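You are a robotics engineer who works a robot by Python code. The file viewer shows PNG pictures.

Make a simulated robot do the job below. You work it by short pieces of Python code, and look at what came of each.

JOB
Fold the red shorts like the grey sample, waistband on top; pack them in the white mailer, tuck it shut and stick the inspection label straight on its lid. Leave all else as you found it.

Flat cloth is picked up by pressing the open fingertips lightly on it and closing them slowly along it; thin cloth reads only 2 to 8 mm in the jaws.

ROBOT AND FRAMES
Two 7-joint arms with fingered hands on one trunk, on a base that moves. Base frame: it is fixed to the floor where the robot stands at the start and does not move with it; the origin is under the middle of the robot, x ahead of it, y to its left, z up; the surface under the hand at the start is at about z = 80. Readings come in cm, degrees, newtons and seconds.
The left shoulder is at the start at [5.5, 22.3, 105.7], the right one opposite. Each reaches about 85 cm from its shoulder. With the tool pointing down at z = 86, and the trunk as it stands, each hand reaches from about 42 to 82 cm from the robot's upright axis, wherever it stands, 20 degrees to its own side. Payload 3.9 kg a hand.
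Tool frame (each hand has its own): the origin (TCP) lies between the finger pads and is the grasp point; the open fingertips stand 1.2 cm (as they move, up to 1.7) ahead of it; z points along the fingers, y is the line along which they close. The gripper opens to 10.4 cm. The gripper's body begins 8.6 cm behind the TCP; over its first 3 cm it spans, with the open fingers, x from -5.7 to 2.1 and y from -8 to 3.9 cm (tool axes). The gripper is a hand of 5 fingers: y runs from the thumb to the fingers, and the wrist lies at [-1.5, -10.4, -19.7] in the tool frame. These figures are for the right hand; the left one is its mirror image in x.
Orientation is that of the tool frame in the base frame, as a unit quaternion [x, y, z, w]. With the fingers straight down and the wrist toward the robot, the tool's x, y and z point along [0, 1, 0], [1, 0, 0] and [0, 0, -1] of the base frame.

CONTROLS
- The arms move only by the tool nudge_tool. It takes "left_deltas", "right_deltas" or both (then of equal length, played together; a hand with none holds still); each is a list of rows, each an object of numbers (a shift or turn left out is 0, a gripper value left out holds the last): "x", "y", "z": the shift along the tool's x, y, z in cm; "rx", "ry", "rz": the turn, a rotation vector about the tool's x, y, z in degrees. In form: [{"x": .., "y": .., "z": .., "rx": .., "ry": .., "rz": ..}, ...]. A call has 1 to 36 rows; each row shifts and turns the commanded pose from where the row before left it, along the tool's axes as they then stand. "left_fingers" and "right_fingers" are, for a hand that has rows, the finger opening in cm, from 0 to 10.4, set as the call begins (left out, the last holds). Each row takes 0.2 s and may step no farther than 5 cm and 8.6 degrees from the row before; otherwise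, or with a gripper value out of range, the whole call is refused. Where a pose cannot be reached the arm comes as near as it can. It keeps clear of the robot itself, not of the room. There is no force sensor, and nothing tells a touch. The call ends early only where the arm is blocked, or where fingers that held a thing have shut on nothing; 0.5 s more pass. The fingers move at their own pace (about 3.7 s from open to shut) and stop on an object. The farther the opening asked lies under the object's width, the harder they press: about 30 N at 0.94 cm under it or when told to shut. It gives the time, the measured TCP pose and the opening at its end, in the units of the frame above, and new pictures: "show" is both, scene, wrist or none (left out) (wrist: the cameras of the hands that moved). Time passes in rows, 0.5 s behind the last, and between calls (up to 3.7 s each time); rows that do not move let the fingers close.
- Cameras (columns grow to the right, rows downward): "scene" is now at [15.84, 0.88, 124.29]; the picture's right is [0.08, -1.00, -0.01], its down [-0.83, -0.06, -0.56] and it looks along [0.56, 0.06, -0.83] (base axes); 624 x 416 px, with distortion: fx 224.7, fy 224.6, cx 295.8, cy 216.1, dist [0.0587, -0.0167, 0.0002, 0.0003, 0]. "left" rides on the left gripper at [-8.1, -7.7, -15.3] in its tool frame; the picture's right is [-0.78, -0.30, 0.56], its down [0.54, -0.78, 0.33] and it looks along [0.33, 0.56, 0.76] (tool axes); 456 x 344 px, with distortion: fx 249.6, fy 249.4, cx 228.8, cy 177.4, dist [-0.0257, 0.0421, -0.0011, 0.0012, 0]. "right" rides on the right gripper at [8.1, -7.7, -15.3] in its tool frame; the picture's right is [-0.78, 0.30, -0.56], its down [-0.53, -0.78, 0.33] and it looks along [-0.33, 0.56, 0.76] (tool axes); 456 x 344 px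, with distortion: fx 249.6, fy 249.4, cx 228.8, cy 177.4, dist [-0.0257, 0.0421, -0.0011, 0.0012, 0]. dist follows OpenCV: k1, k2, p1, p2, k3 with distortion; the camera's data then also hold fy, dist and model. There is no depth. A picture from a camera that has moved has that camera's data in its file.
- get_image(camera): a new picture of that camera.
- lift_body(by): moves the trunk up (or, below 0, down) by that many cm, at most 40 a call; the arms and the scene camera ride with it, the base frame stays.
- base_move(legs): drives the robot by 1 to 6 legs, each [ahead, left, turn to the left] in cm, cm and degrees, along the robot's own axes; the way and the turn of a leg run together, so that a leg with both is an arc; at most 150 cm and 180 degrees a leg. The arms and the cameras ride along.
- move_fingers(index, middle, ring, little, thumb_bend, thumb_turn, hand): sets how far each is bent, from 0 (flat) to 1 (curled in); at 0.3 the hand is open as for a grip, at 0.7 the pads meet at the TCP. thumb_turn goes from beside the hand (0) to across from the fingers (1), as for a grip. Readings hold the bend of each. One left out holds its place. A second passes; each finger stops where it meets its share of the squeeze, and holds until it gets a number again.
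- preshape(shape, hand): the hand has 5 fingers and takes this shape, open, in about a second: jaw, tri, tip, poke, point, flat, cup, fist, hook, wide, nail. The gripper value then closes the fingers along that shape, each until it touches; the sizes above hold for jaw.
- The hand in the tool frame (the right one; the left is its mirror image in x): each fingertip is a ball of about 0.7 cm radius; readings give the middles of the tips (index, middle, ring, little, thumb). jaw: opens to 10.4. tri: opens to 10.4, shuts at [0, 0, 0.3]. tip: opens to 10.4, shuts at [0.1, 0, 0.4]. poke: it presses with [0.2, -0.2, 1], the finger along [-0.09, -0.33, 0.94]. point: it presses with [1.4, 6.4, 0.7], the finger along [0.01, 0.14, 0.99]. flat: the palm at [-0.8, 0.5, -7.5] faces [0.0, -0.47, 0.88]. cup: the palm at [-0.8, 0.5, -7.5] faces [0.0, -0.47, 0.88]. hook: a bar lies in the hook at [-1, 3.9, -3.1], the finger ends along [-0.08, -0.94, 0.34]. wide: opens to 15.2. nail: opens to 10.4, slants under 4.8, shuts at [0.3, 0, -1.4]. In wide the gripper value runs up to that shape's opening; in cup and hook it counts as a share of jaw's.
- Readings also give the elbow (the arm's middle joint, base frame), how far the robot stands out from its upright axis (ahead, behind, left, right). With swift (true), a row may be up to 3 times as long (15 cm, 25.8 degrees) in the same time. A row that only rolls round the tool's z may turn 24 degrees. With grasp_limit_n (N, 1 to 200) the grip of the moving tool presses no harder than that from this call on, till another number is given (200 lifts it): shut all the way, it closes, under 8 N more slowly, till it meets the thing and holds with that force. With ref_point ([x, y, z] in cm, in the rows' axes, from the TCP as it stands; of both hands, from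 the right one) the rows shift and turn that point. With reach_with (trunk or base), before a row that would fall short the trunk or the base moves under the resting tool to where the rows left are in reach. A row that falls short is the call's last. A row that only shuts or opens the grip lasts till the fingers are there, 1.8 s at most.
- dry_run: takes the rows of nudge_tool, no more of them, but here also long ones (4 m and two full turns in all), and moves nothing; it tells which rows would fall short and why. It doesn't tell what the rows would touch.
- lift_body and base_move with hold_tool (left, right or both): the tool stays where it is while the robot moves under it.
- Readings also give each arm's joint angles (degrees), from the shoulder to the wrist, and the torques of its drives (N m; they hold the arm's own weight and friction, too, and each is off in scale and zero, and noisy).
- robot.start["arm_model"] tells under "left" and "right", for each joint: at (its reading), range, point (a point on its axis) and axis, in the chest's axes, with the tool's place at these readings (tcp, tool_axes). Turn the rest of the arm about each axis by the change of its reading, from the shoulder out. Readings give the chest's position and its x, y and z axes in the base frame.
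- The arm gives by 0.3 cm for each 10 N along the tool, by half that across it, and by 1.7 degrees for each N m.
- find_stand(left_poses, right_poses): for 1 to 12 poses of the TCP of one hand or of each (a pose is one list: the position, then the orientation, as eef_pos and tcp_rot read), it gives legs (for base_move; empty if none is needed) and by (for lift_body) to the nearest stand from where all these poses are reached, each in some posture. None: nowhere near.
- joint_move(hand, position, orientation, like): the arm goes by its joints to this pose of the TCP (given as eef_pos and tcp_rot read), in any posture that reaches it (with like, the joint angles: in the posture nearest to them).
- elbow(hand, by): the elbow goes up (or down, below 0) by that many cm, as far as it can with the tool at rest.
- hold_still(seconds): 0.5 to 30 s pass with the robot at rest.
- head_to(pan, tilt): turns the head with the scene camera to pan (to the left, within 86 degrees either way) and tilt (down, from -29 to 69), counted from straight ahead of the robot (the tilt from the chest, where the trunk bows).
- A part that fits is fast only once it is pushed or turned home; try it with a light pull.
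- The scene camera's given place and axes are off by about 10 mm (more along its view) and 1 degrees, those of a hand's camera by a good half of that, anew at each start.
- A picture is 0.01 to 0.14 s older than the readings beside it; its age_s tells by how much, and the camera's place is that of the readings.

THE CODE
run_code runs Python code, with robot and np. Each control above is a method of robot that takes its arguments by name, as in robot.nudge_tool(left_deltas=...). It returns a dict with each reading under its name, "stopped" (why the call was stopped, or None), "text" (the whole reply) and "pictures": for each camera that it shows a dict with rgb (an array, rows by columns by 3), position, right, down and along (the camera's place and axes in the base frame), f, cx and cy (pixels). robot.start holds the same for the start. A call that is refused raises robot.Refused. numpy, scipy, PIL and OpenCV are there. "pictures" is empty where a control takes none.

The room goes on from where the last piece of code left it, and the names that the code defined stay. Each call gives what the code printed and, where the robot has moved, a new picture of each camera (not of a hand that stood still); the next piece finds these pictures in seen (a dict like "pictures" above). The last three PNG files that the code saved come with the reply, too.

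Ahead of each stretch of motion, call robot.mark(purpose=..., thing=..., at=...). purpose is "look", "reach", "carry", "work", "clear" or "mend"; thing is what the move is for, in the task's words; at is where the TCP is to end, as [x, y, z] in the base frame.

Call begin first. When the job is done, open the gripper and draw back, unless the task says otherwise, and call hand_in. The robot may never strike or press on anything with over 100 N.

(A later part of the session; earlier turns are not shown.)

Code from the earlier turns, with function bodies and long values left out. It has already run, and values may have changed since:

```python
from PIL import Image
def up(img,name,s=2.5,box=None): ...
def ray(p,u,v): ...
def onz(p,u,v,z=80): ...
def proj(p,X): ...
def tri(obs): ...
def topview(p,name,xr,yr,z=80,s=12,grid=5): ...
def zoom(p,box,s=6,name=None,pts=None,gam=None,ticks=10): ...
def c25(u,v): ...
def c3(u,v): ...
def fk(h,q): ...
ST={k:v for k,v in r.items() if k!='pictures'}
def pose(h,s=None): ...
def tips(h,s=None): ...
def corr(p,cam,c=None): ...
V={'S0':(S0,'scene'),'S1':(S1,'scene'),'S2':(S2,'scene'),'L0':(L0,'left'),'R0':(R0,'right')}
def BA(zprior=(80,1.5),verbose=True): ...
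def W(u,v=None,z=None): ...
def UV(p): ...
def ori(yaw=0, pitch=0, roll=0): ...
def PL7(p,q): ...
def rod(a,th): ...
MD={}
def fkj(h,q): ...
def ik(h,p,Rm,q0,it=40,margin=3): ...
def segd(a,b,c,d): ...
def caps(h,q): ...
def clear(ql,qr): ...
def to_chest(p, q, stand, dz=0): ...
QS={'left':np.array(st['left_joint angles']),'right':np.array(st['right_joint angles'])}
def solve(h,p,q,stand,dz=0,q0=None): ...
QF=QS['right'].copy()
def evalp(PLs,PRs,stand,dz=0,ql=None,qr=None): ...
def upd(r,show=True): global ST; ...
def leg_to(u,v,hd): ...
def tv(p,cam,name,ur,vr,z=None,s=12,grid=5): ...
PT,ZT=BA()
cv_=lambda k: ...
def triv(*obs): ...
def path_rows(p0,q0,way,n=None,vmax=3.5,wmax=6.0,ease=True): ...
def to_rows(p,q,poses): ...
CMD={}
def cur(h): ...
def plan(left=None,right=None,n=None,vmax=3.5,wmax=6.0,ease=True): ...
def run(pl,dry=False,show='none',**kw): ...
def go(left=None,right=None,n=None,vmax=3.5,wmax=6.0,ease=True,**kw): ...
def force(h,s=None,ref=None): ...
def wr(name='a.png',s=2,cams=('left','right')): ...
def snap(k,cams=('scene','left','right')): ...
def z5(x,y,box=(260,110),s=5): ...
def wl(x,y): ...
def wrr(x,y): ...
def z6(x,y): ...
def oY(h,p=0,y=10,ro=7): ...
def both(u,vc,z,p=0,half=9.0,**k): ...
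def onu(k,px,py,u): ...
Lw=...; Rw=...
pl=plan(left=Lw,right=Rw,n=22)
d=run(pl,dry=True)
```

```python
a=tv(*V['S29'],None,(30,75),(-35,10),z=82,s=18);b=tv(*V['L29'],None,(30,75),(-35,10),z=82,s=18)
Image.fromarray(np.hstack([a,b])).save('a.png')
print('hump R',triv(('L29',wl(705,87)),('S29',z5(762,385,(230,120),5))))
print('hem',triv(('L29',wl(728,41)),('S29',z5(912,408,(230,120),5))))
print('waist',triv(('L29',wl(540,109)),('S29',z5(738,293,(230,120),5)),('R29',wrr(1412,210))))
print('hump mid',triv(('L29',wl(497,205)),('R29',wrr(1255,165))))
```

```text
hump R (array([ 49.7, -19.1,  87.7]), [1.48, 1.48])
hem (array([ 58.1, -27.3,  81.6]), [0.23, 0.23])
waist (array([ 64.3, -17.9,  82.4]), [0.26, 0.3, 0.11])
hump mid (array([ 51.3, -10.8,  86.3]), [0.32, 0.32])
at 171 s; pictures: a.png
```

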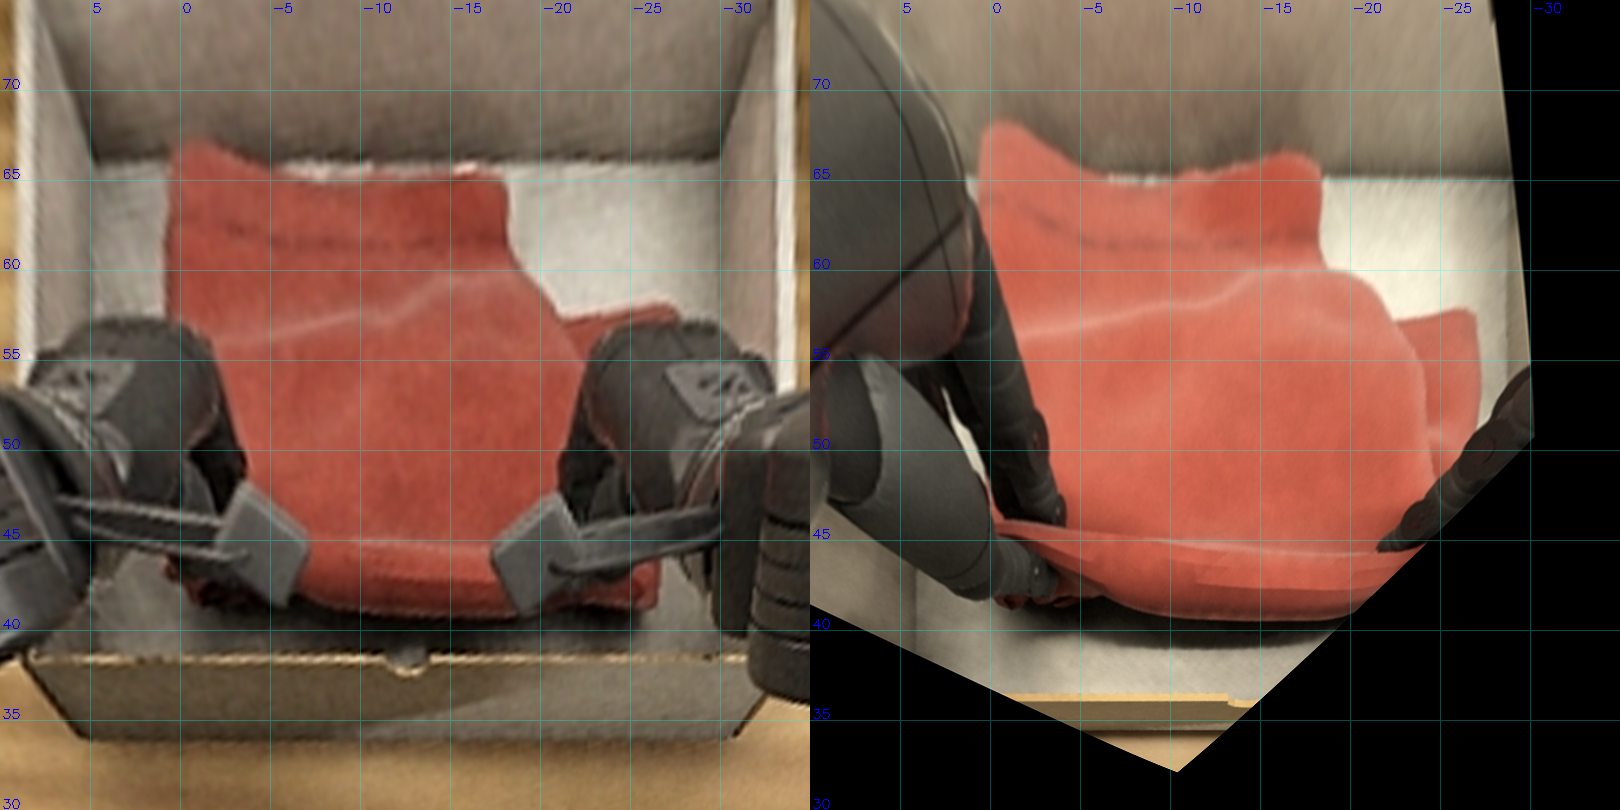

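```python
l,r_=both(40.9,-12.4,85.9,6)
r=go(left=l,right=r_,n=5)
snap(30)
a=tv(*V['S30'],None,(30,75),(-35,10),z=82,s=18);b=tv(*V['L30'],None,(30,75),(-35,10),z=82,s=18)
Image.fromarray(np.hstack([a,b])).save('a.png');wr('b.png')
```

```text
t 173.2 stopped None
  left [40.93 -3.53 85.78] w 0.0 q [69.0, 46.8, -59.9, 133.4, 42.0, -85.8, 67.1] el [22. 30. 95.]
  right [ 41.02 -21.44  85.73] w 0.0 q [111.0, 40.2, -106.6, 130.8, -133.4, 68.3, -84.1] el [ 27. -57. 111.]
  base [ -4.8 -14.6] 0.0 chest [-1.12, -15.16, 106.29]
  err left [ 0.03 -0.13 -0.12] [ 0.1 -0.1  0.2]
  err right [ 0.12 -0.04 -0.17] [0.2 0.1 0.1]
at 173 s; pictures: scene, right, left, a.png, b.png
```

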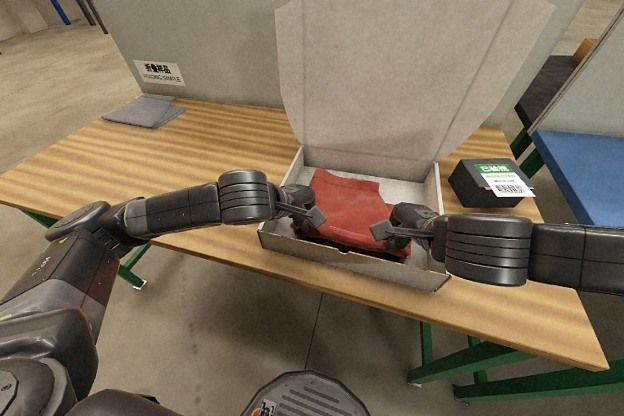

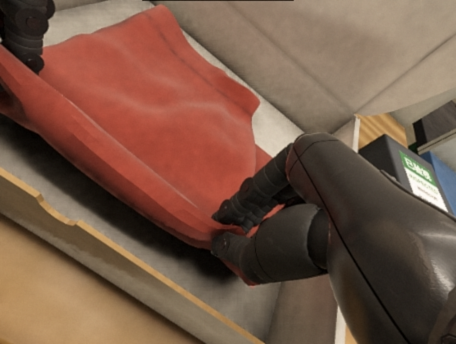

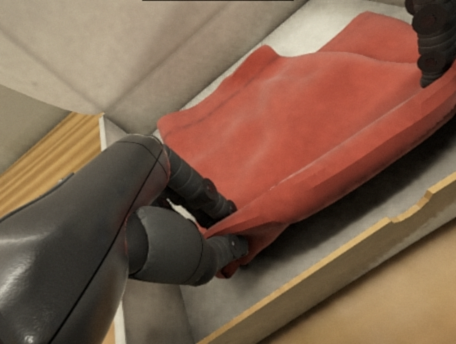

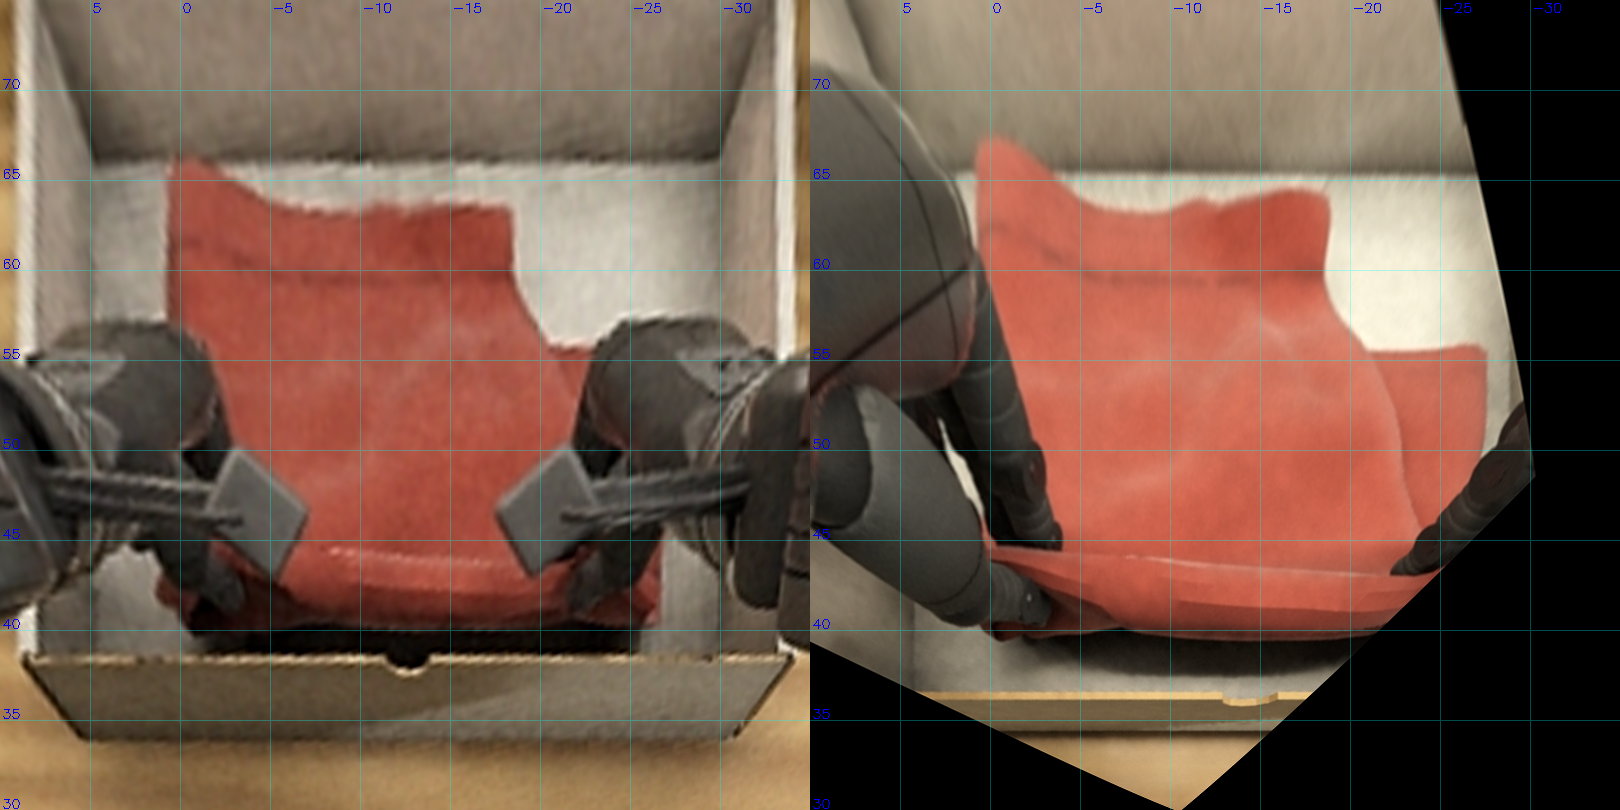

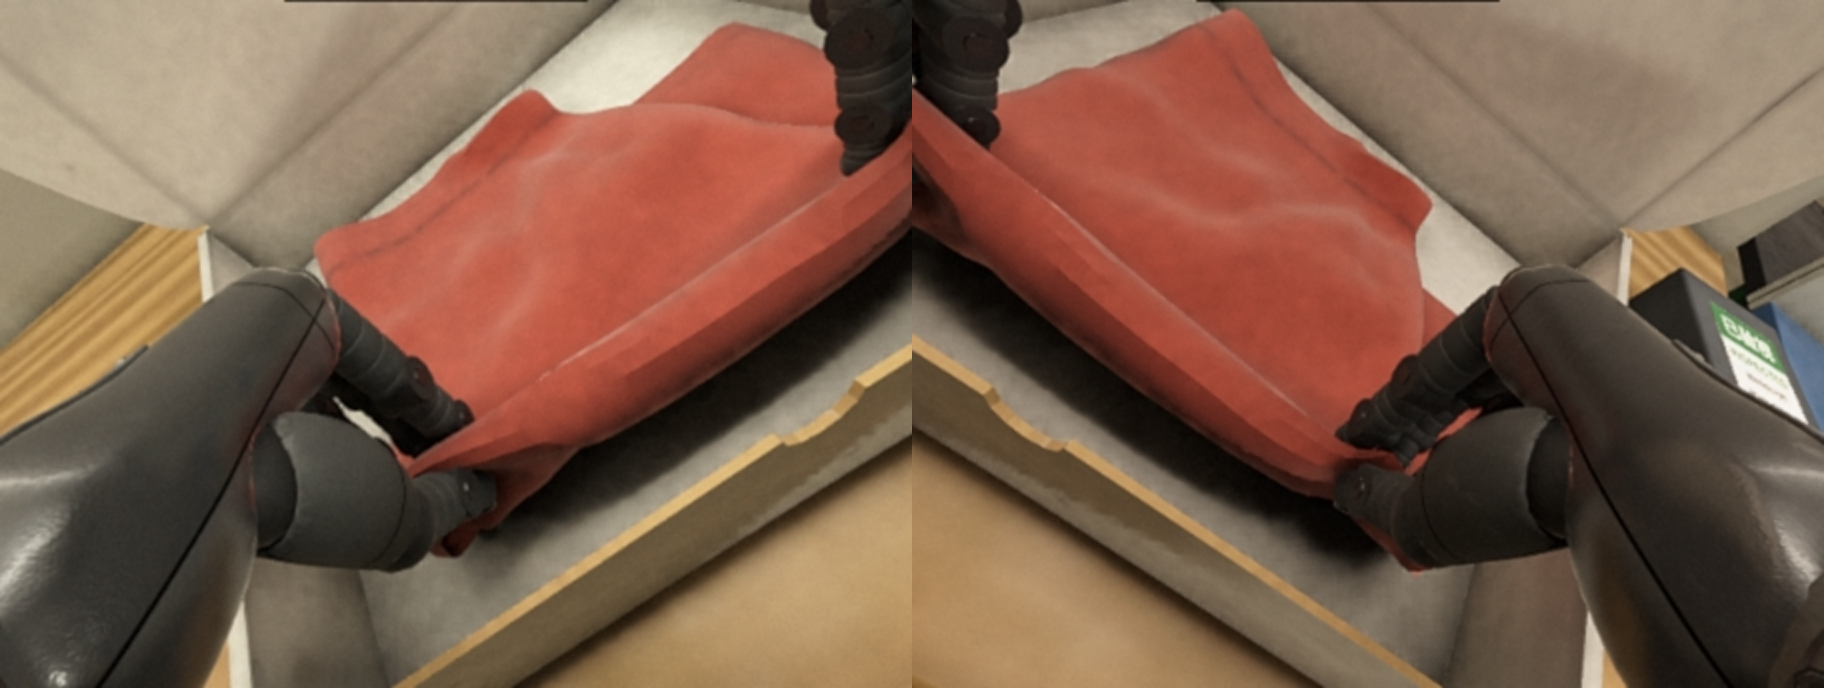

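```python
l,r_=both(42.3,-12.4,84.2,6)
r=go(left=l,right=r_,n=3)
l1,r1=both(43.2,-12.4,84.6,6);l2,r2=both(43.2,-12.4,90,6);l3,r3=both(44,-12.4,98,10,half=17)
p1=plan(left=l1,right=r1,n=5);keep=dict(CMD)
for h in p1: CMD[h]=p1[h][-1]
p2=plan(left=l2+l3,right=r2+r3,n=8);CMD.update(keep)
pl={h:p1[h]+p2[h] for h in p1}
d=run(pl,dry=True)
if 'every row' in d['text']:
    robot.mark(purpose='clear',thing='red shorts in the mailer',at=list(l3[0][0]))
    r=run(pl,left_fingers=3.2,right_fingers=3.2)
    snap(31)
    a=tv(*V['S31'],None,(30,75),(-35,10),z=82,s=18);b=tv(*V['L31'],None,(30,75),(-35,10),z=82,s=18)
    Image.fromarray(np.hstack([a,b])).save('a.png');wr('b.png')
```

```text
t 174.1 stopped None
  left [42.31 -3.54 84.14] w 0.0 q [67.3, 46.4, -60.9, 130.2, 39.8, -82.7, 65.5] el [22. 30. 94.]
  right [ 42.33 -21.44  84.14] w 0.0 q [108.7, 39.7, -107.6, 127.8, -135.7, 66.2, -85.0] el [ 27. -57. 110.]
  base [ -4.8 -14.6] 0.0 chest [-1.18, -15.16, 106.3]
  err left [ 0.01 -0.14 -0.06] [ 0.2 -0.1  0.2]
  err right [ 0.03 -0.04 -0.06] [0.1 0.2 0.1]
13 rows: every row is in reach
left fingertips at the last pose, as now bent (base frame): [[43.6, 8.6, 97.7], [43.7, 10.3, 97.4], [43.5, 12.0, 97.5], [43.6, 13.8, 98.6], [42.2, 9.2, 97.4]]
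right fingertips at the last pose, as now bent (base frame): [[47.2, -23.6, 97.6], [47.9, -25.3, 97.3], [47.8, -27.1, 97.5], [49.7, -28.3, 98.9], [46.0, -24.8, 97.2]]
t 177.2 stopped None
  left [44.08  4.46 97.93] w 3.23 q [80.2, 57.0, -45.9, 126.7, 63.6, -85.5, 53.2] el [ 19.  34. 101.]
  right [ 44.09 -29.56  97.85] w 3.07 q [125.3, 56.4, -99.7, 127.5, -112.3, 64.8, -107.7] el [ 19. -63. 114.]
  base [ -4.8 -14.6] 0.0 chest [-1.13, -15.16, 106.2]
  err left [ 0.08 -0.14 -0.07] [-0.   0.4  0.2]
  err right [ 0.09 -0.16 -0.15] [ 0.  -0.1  0.1]
at 177 s; pictures: scene, right, left, a.png, b.png
```

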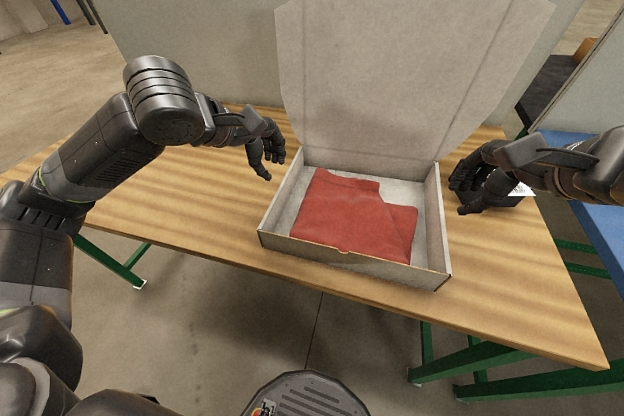

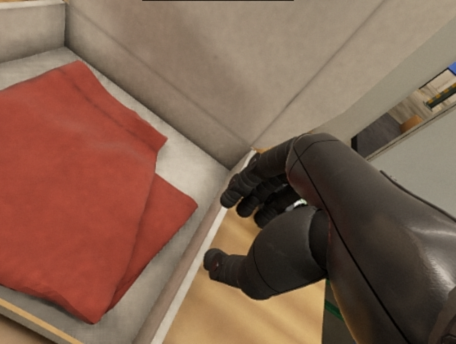

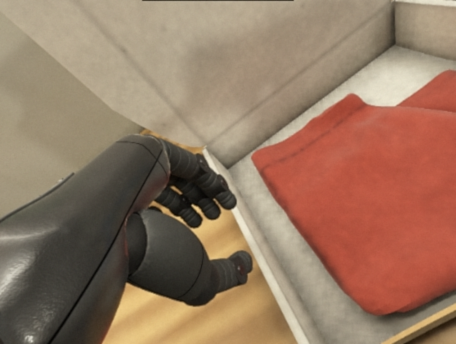

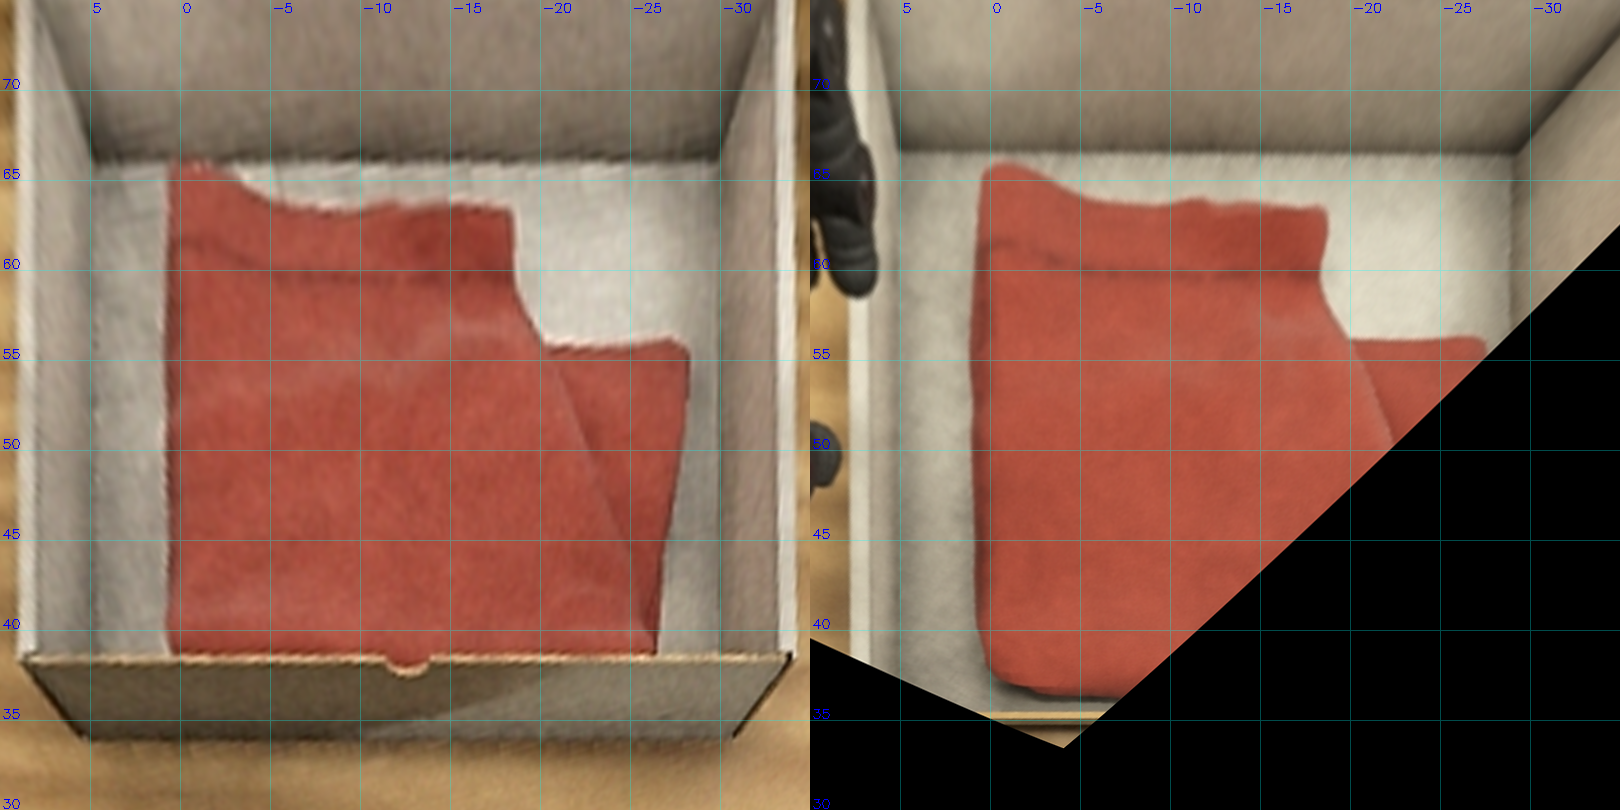

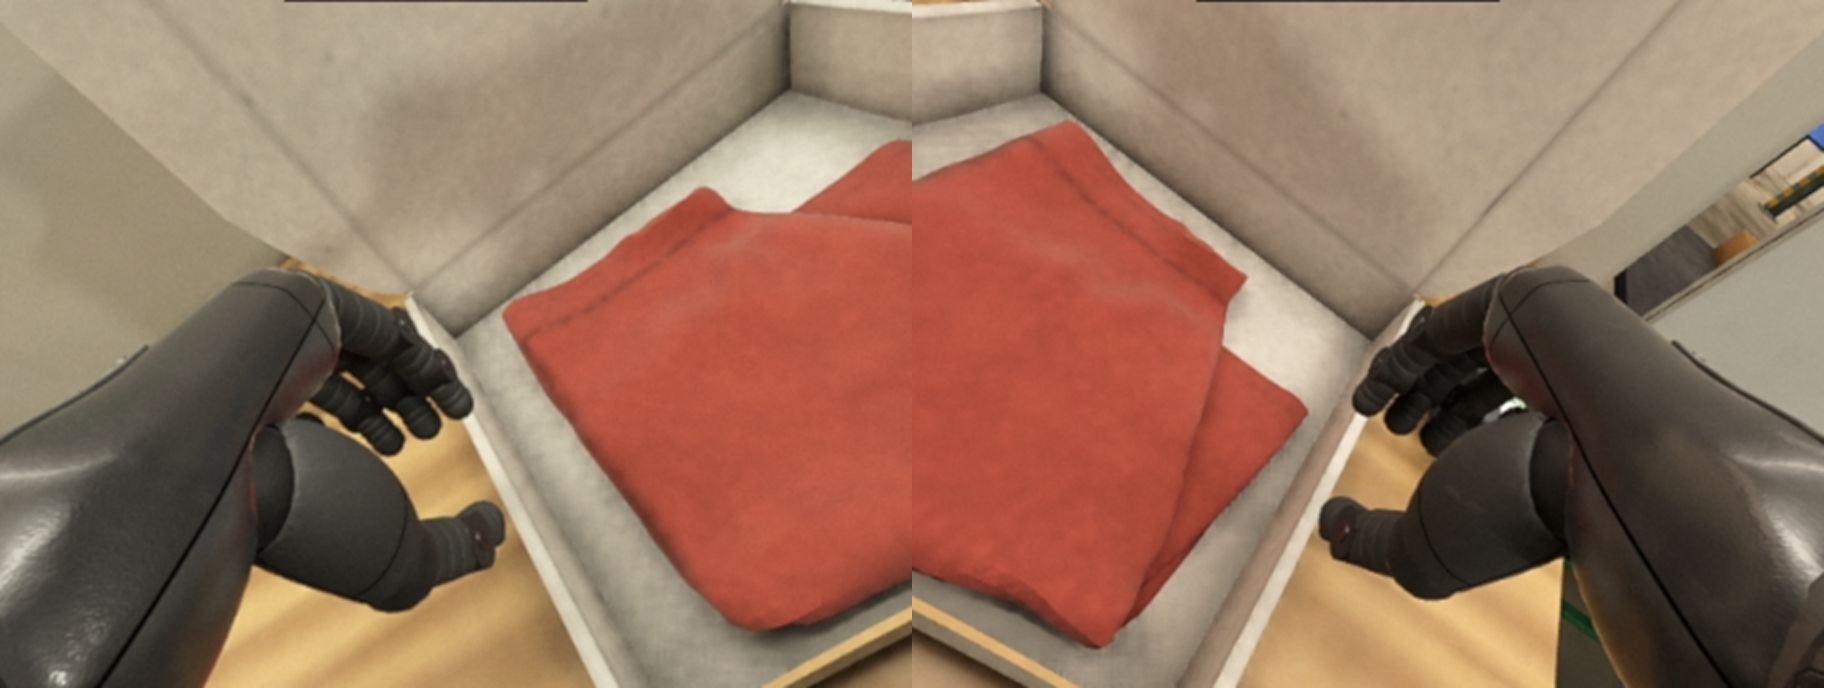

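```python
def faceview(k,u=68.6,vr=(-42,16),zr=(78,132),s=14):
    p=dict(cv_(k))
    M=lambda a:np.array([UV(a)[2],UV(a)[1],-UV(a)[0]])
    for kk in('position','right','down','along'): p[kk]=M(p[kk])
    return topview(p,None,zr,vr,-u,s,5)
Image.fromarray(np.hstack([faceview('S2'),faceview('S31')])).save('a.png')
Image.fromarray(np.hstack([faceview('L27'),faceview('R28')])).save('b.png')
zoom(V['S31'][0],(250,210,300,260),16,'c.png',gam=1,ticks=5);
```

```text
at 177 s; pictures: a.png, b.png, c.png
```

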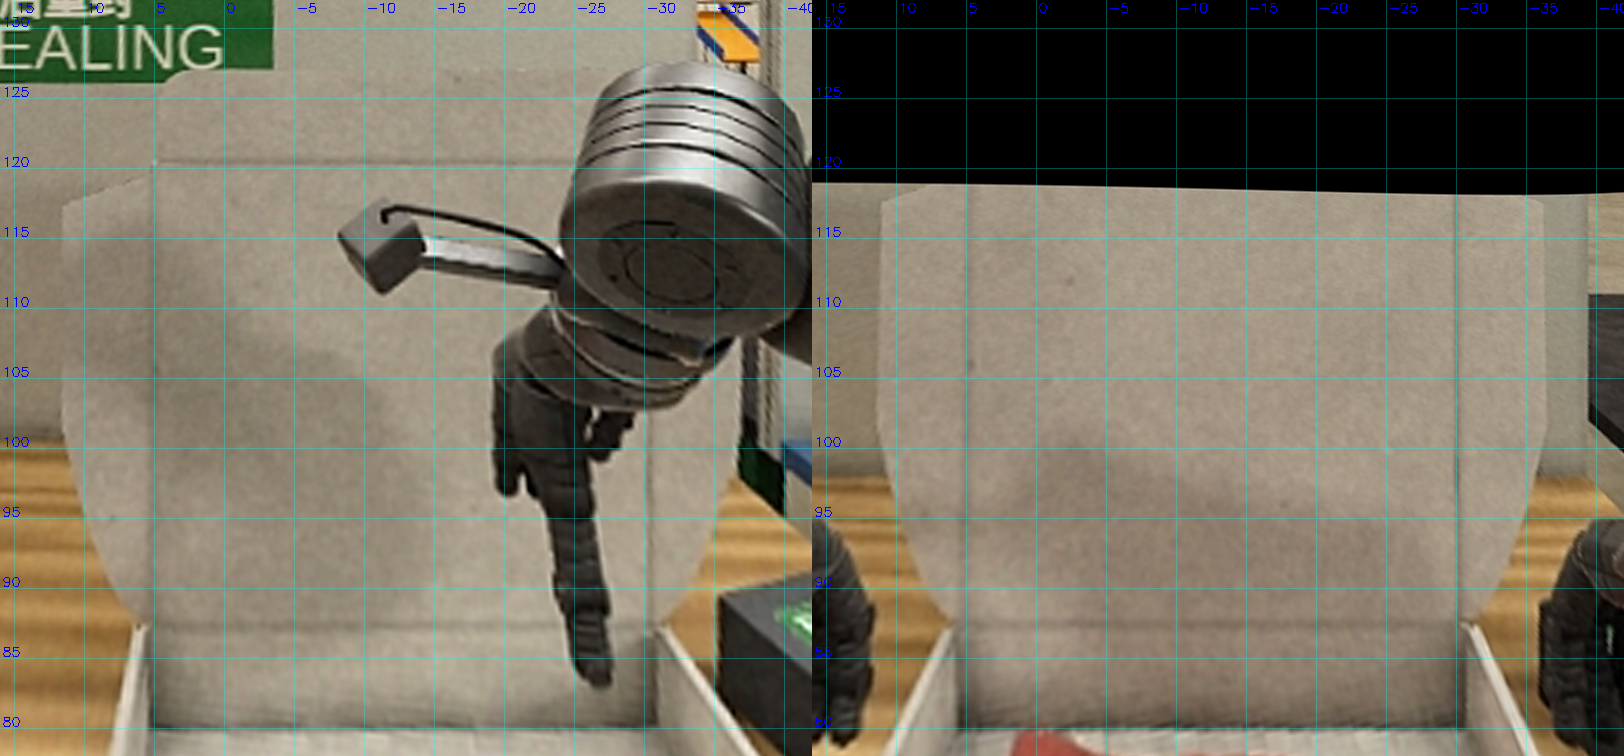

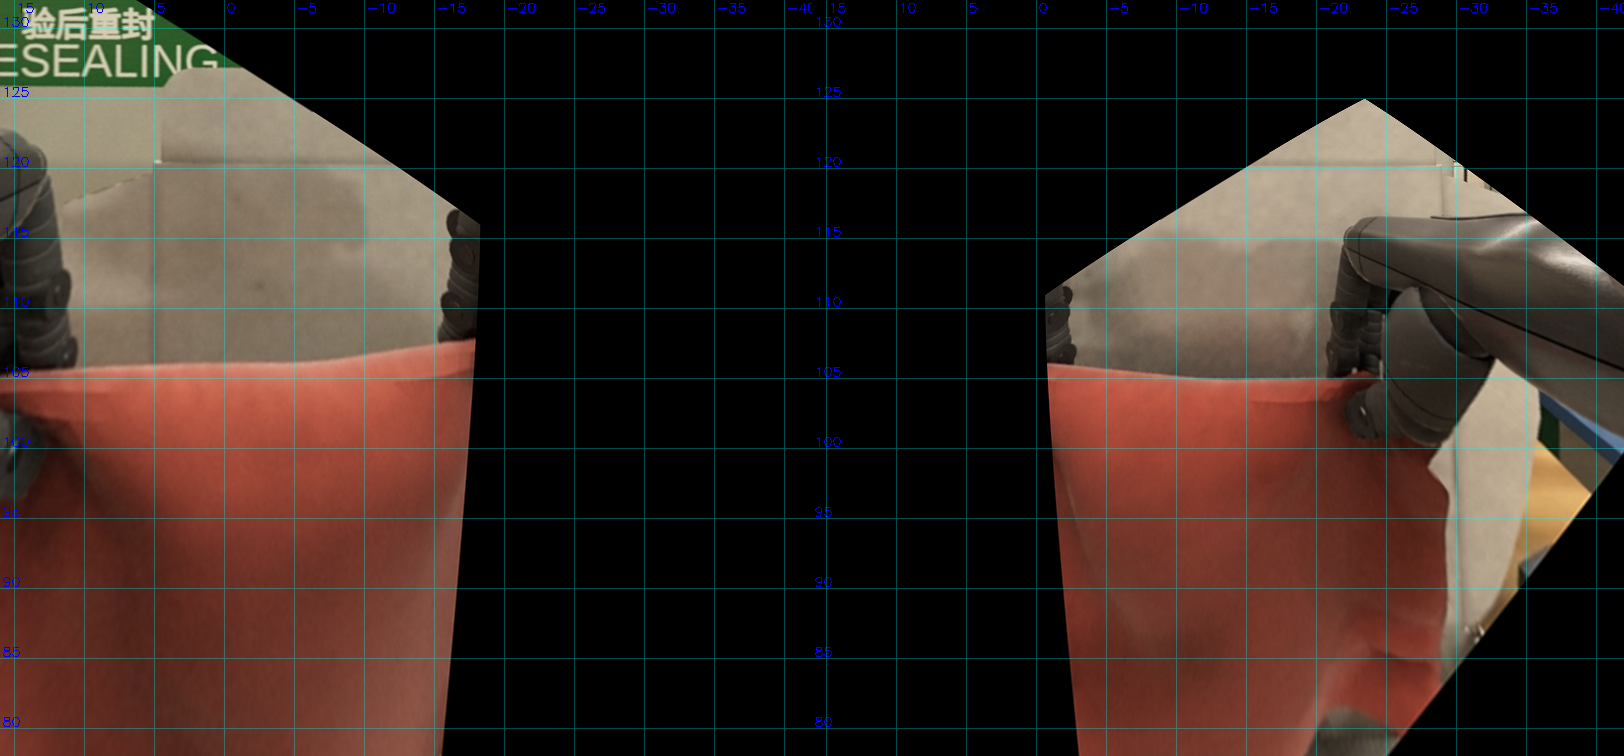

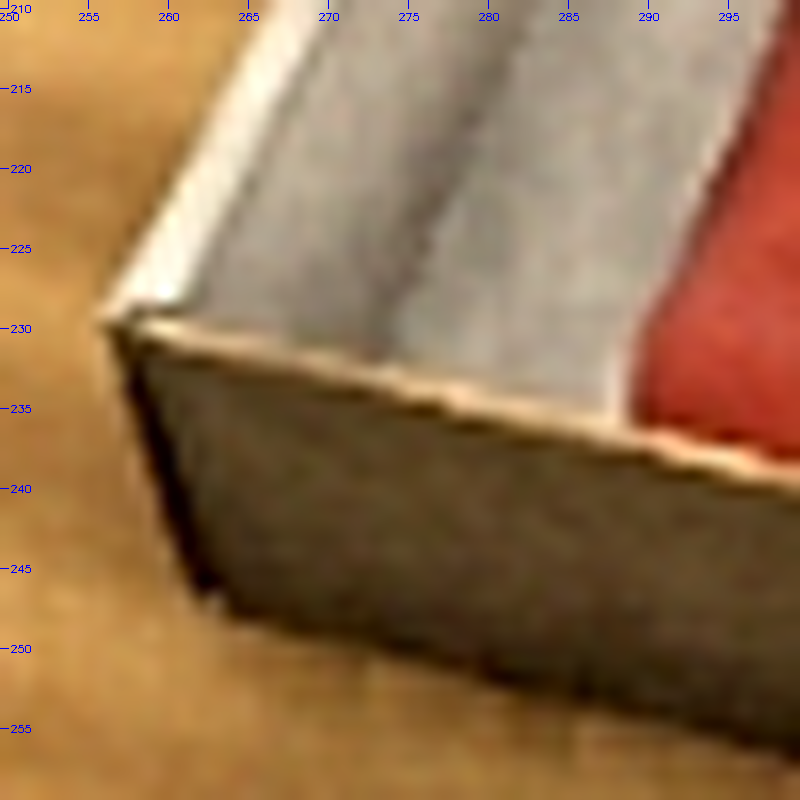

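```python
from PIL import Image
r=robot.get_image(camera='scene')
p=r['pictures']['scene']
Image.fromarray(p['rgb']).resize((1248,832),Image.LANCZOS).save('scene_now.png')
print(r['text'])
```

```text
taken
at 177 s; pictures: scene_now.png
```

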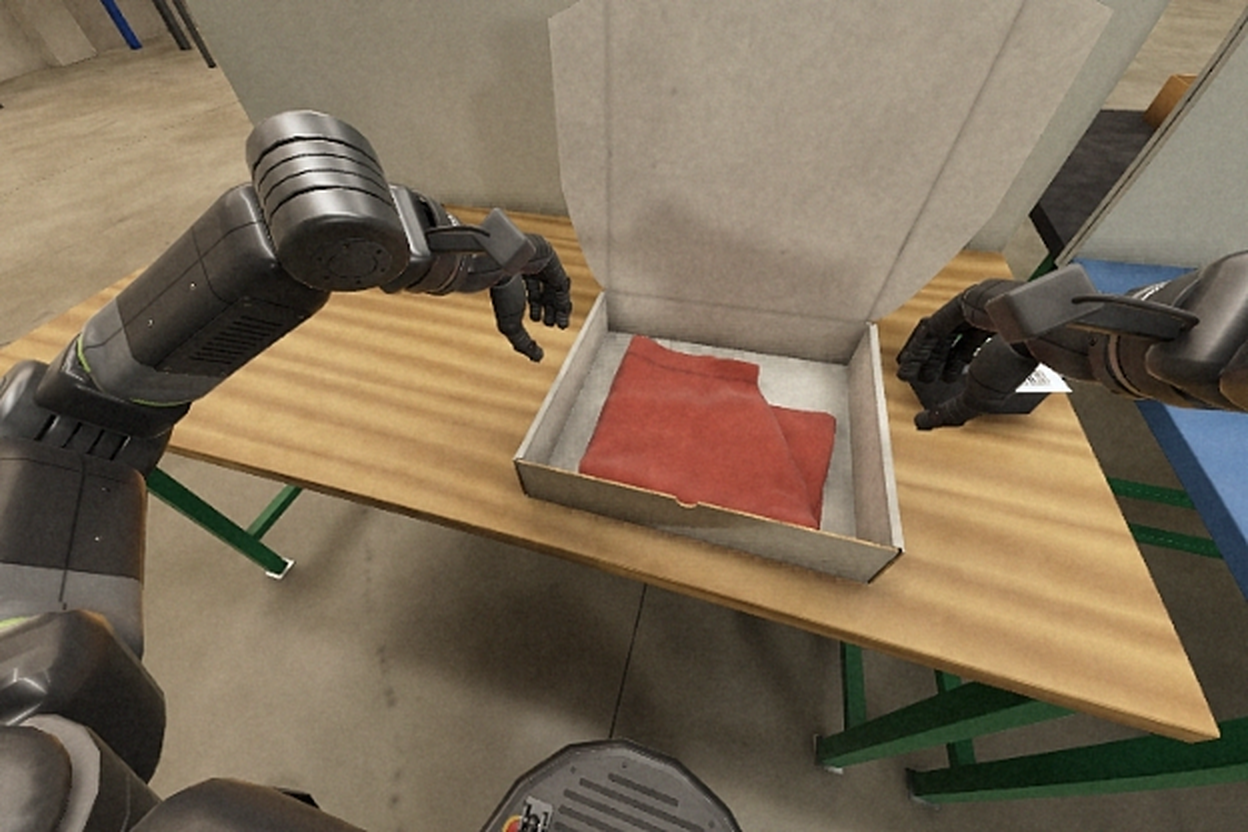

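```python
robot.mark(purpose='look',thing='white mailer lid',at=list(pose('right')[0]))
r=upd(robot.head_to(pan=0,tilt=24))
snap(32)
p=V['S32'][0]
Image.fromarray(p['rgb']).resize((1248,832),Image.LANCZOS).save('scene_now.png')
im=faceview('S32')
print(type(im))
Image.fromarray(im).save('face.png')
print(ST.keys())
```

```text
t 178.4 stopped None
  left [44.08  4.42 97.92] w 3.23 q [80.2, 56.9, -46.0, 126.8, 63.6, -85.6, 53.3] el [ 19.  34. 101.]
  right [ 44.08 -29.55  97.84] w 3.07 q [125.3, 56.3, -99.7, 127.5, -112.3, 64.9, -107.6] el [ 19. -63. 114.]
  base [ -4.8 -14.6] 0.0 chest [-1.13, -15.17, 106.2]
<class 'numpy.ndarray'>
dict_keys(['stopped', 'text', 'time_s', 'left_eef_pos', 'left_tcp_rot', 'left_gripper_width', 'left_shape', 'left_bend', 'left_fingertips', 'left_joint angles', 'left_joint torques', 'left_elbow', 'right_eef_pos', 'right_tcp_rot', 'right_gripper_width', 'right_shape', 'right_bend', 'right_fingertips', 'right_joint angles', 'right_joint torques', 'right_elbow', 'trunk travel left (down, up)', 'robot x, y, heading', 'stands out', 'chest position', 'chest axes', 'head pan, tilt'])
at 178 s; pictures: scene, scene_now.png, face.png
```

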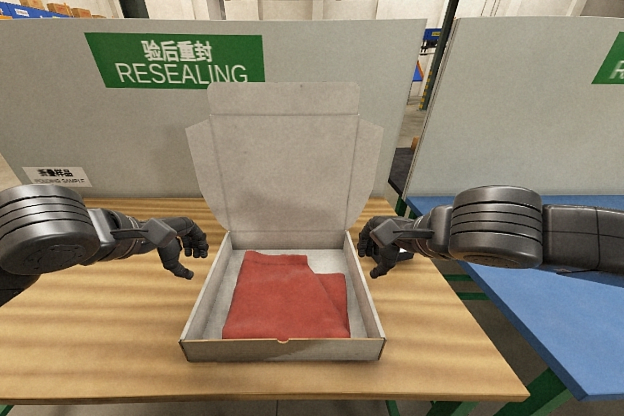

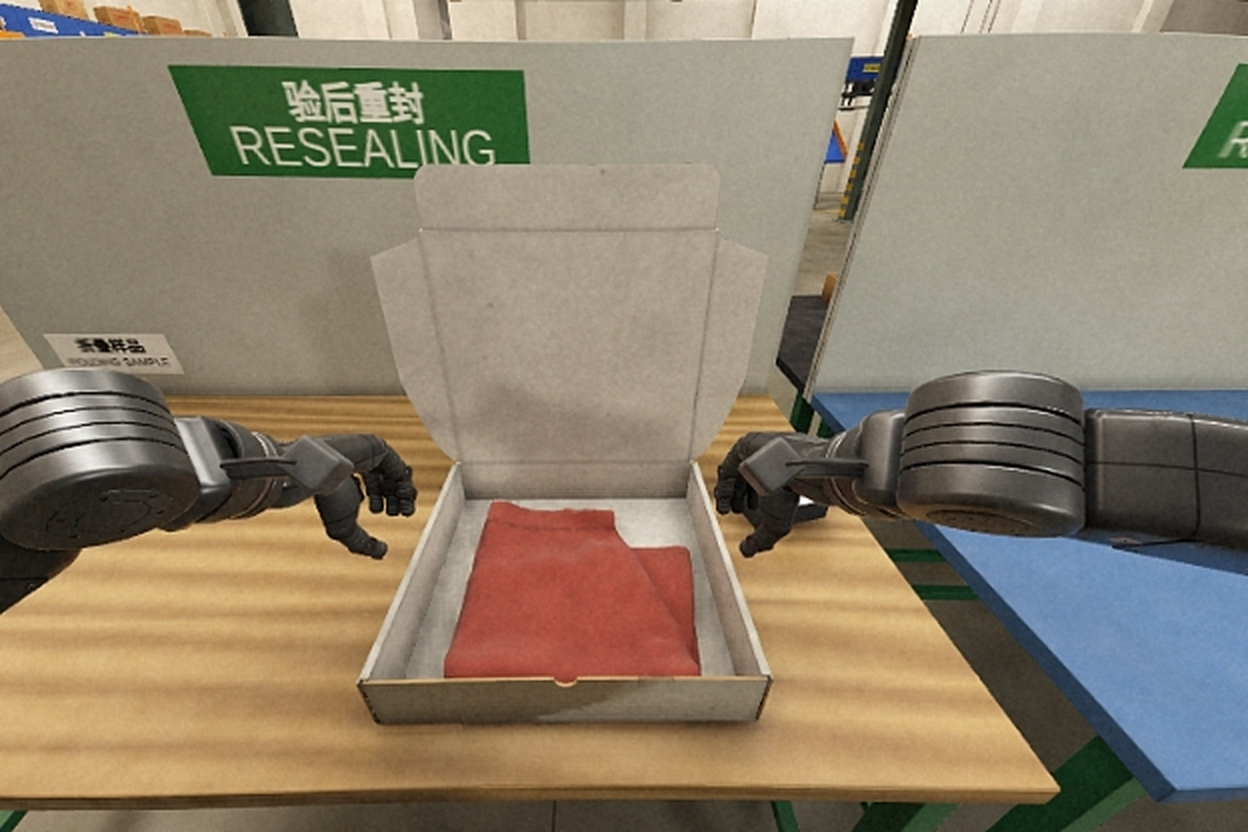

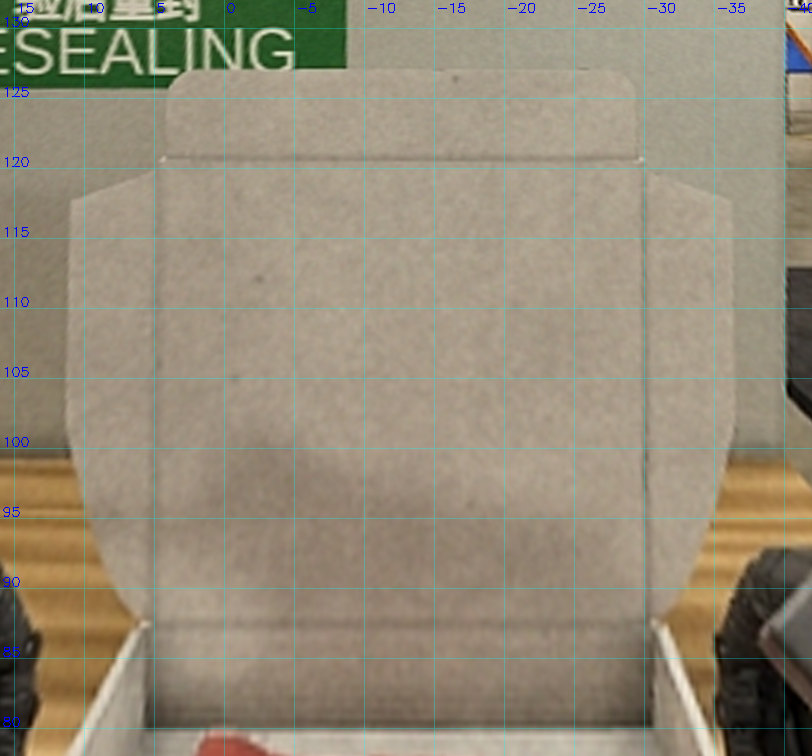

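```python
def avgsnap(key,cam,n=8):
    ps=[robot.get_image(camera=cam)['pictures'][cam] for i in range(n)]
    p=dict(ps[0]);p['rgb']=np.mean([q['rgb'].astype(np.float32) for q in ps],0).round().astype(np.uint8)
    print(key,'diff',np.abs(ps[0]['rgb'].astype(int)-ps[1]['rgb']).mean())
    V[key]=(p,cam)
avgsnap('S32','scene')
p=V['S32'][0]
zoom(p,(175,72,395,250),5,'z1.png',gam=1.3)
zoom(p,(170,220,400,375),5,'z2.png',gam=1.0)
wr('w.png',2,('left','right'))
print(robot.start['arm_model']['right'])
print(ST['trunk travel left (down, up)'],ST['stands out'])
```

```text
S32 diff 2.658982577251808
{'at': [113.8, 33.33, -74.28, 101.96, -107.54, 96.59, -114.81], 'range': [[-66.0, 170.0], [-23.0, 147.0], [-147.0, 147.0], [2.0, 144.0], [-164.0, 164.0], [-115.0, 115.0], [-172.0, 172.0]], 'point': [[3.82, -15.47, 0.03], [3.83, -22.42, 0.02], [11.33, -27.82, 3.34], [29.6, -38.82, 12.01], [33.26, -30.85, 16.57], [37.52, -12.34, 24.44], [41.48, -12.33, 20.63]], 'axis': [[0.0002, -1.0, -0.0011], [0.405, 0.0011, -0.9143], [0.7641, -0.5496, 0.3378], [-0.5259, -0.2274, 0.8196], [0.2071, 0.9003, 0.3827], [-0.628, 0.4223, -0.6536], [0.7214, 0.001, -0.6925]], 'slides': [False, False, False, False, False, False, False], 'tcp': [50.97, -10.8, 6.63], 'tool_axes': [[0.0013, 1.0, 0.0028], [0.9872, -0.0017, 0.1593], [0.1593, 0.0026, -0.9872]]}
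[-18.0, 21.1] [54.0, 42.0, 57.0, 55.0]
at 178 s; pictures: z1.png, z2.png, w.png
```

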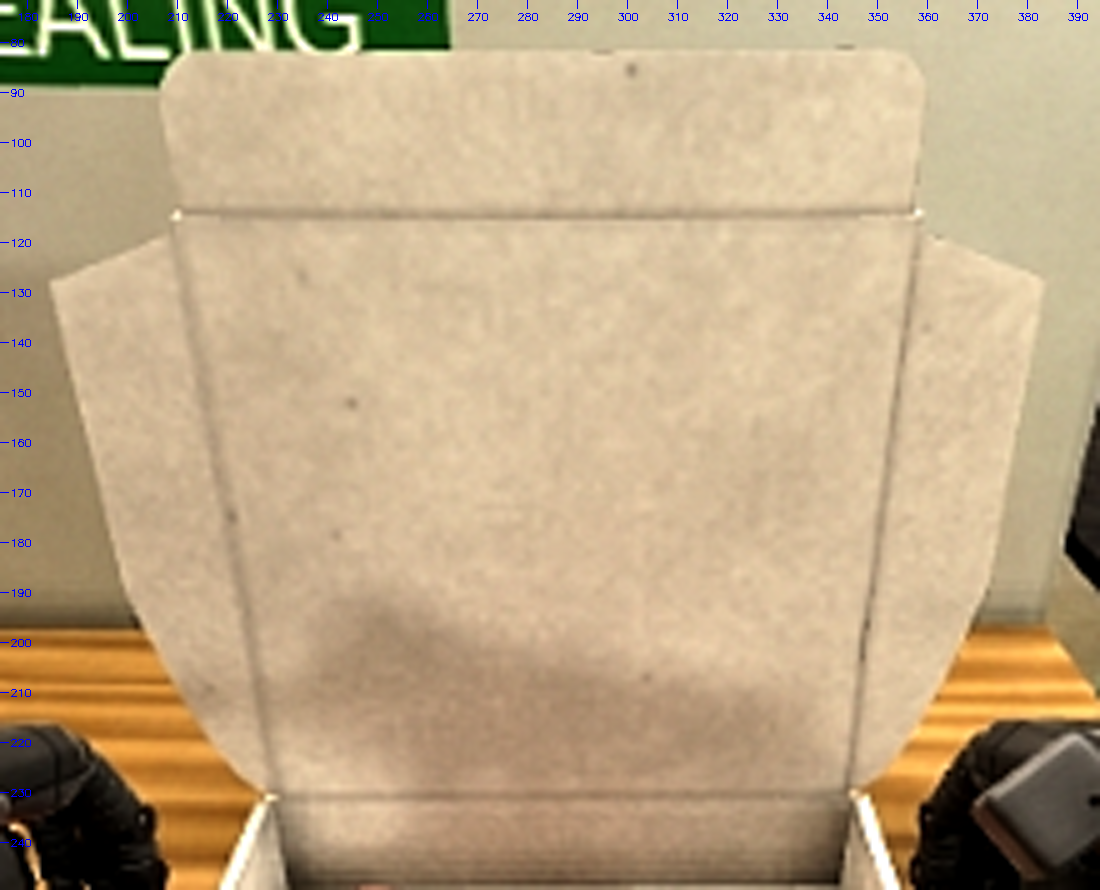

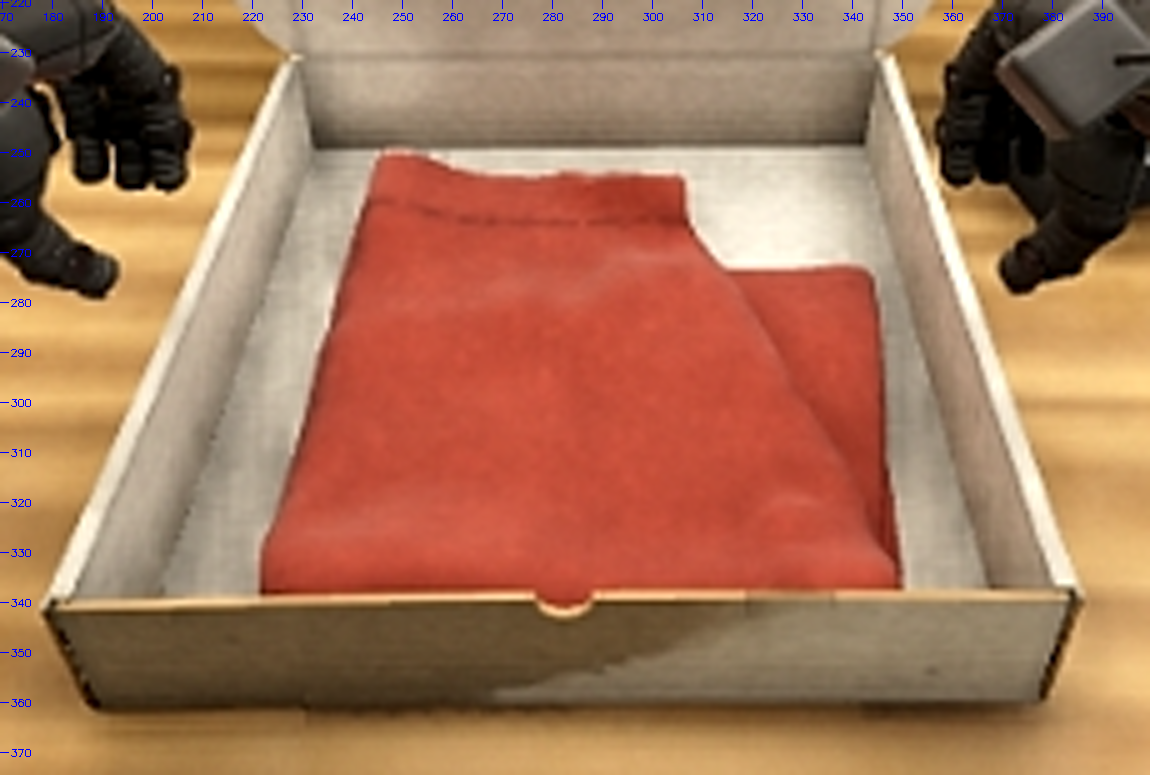

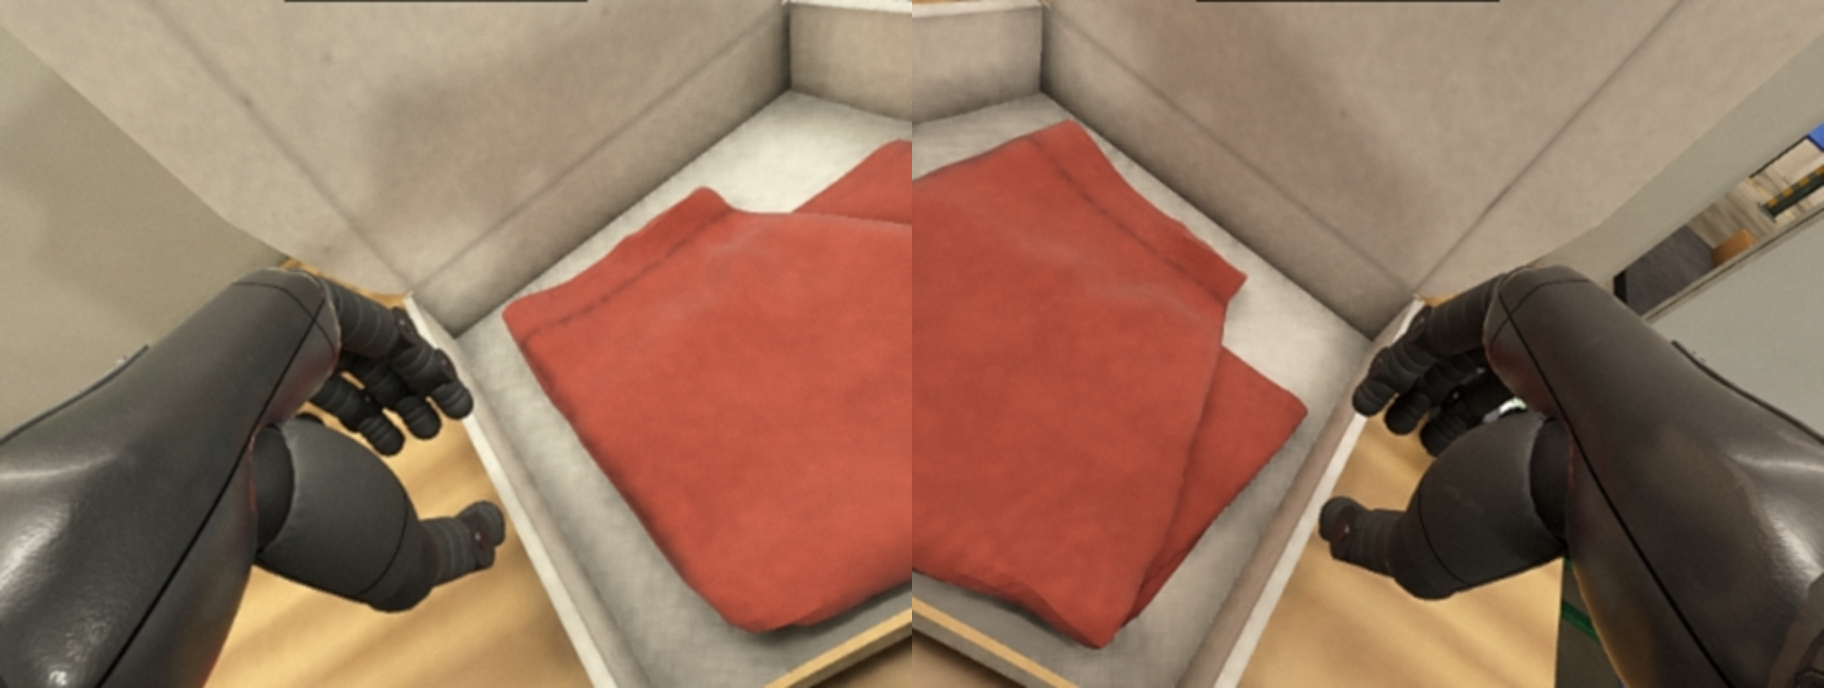

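```python
print(MD['left']['lo'],MD['left']['hi'],MD['right']['lo'],MD['right']['hi'],QS,QF)
for nm,px in dict(hl=(228.5,231),hr=(346,231),cl=(209.8,114.5),cr=(358,114.5),fl=(184.5,128),fr=(383,128),top=(284,81.5)).items():
    print(nm,[onu('S32',*px,u) for u in (68.4,69.6)])
print(ST['left_bend'],ST['left_fingertips'])
```

```text
[ -66.  -23. -147.    2. -164. -115. -172.] [170. 147. 147. 144. 164. 115. 172.] [ -66.  -23. -147.    2. -164. -115. -172.] [170. 147. 147. 144. 164. 115. 172.] {'left': array([ 86.5,  73.9, -38.8, 119. ,  80.4, -98.1,  38.4]), 'right': array([ 113.8,   33.3,  -74.3,  102. , -107.5,   96.6, -114.8])} [113.8  33.3 -74.3 102.   72.5 -96.6  65.2]
hl [array([68.4,  5.7, 87.6]), array([69.6,  6.1, 86.7])]
hr [array([ 68.4, -30.9,  87.4]), array([ 69.6, -31.2,  86.5])]
cl [array([ 68.4,   4.3, 120.7]), array([ 69.6,   4.7, 120.5])]
cr [array([ 68.4, -29.7, 120.6]), array([ 69.6, -30. , 120.4])]
fl [array([ 68.4,  10.9, 117.7]), array([ 69.6,  11.4, 117.5])]
fr [array([ 68.4, -36. , 117.6]), array([ 69.6, -36.5, 117.3])]
top [array([ 68.4, -12.9, 127.1]), array([ 69.6, -12.8, 127.1])]
[0.58, 0.57, 0.58, 0.58, 0.58, 1.0] [[-0.6, 2.24, 0.44], [1.13, 2.24, 0.45], [2.68, 2.46, 0.06], [4.29, 2.61, -1.14], [0.02, -2.38, 0.29]]
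at 178 s; pictures: none, as the robot has not moved
```

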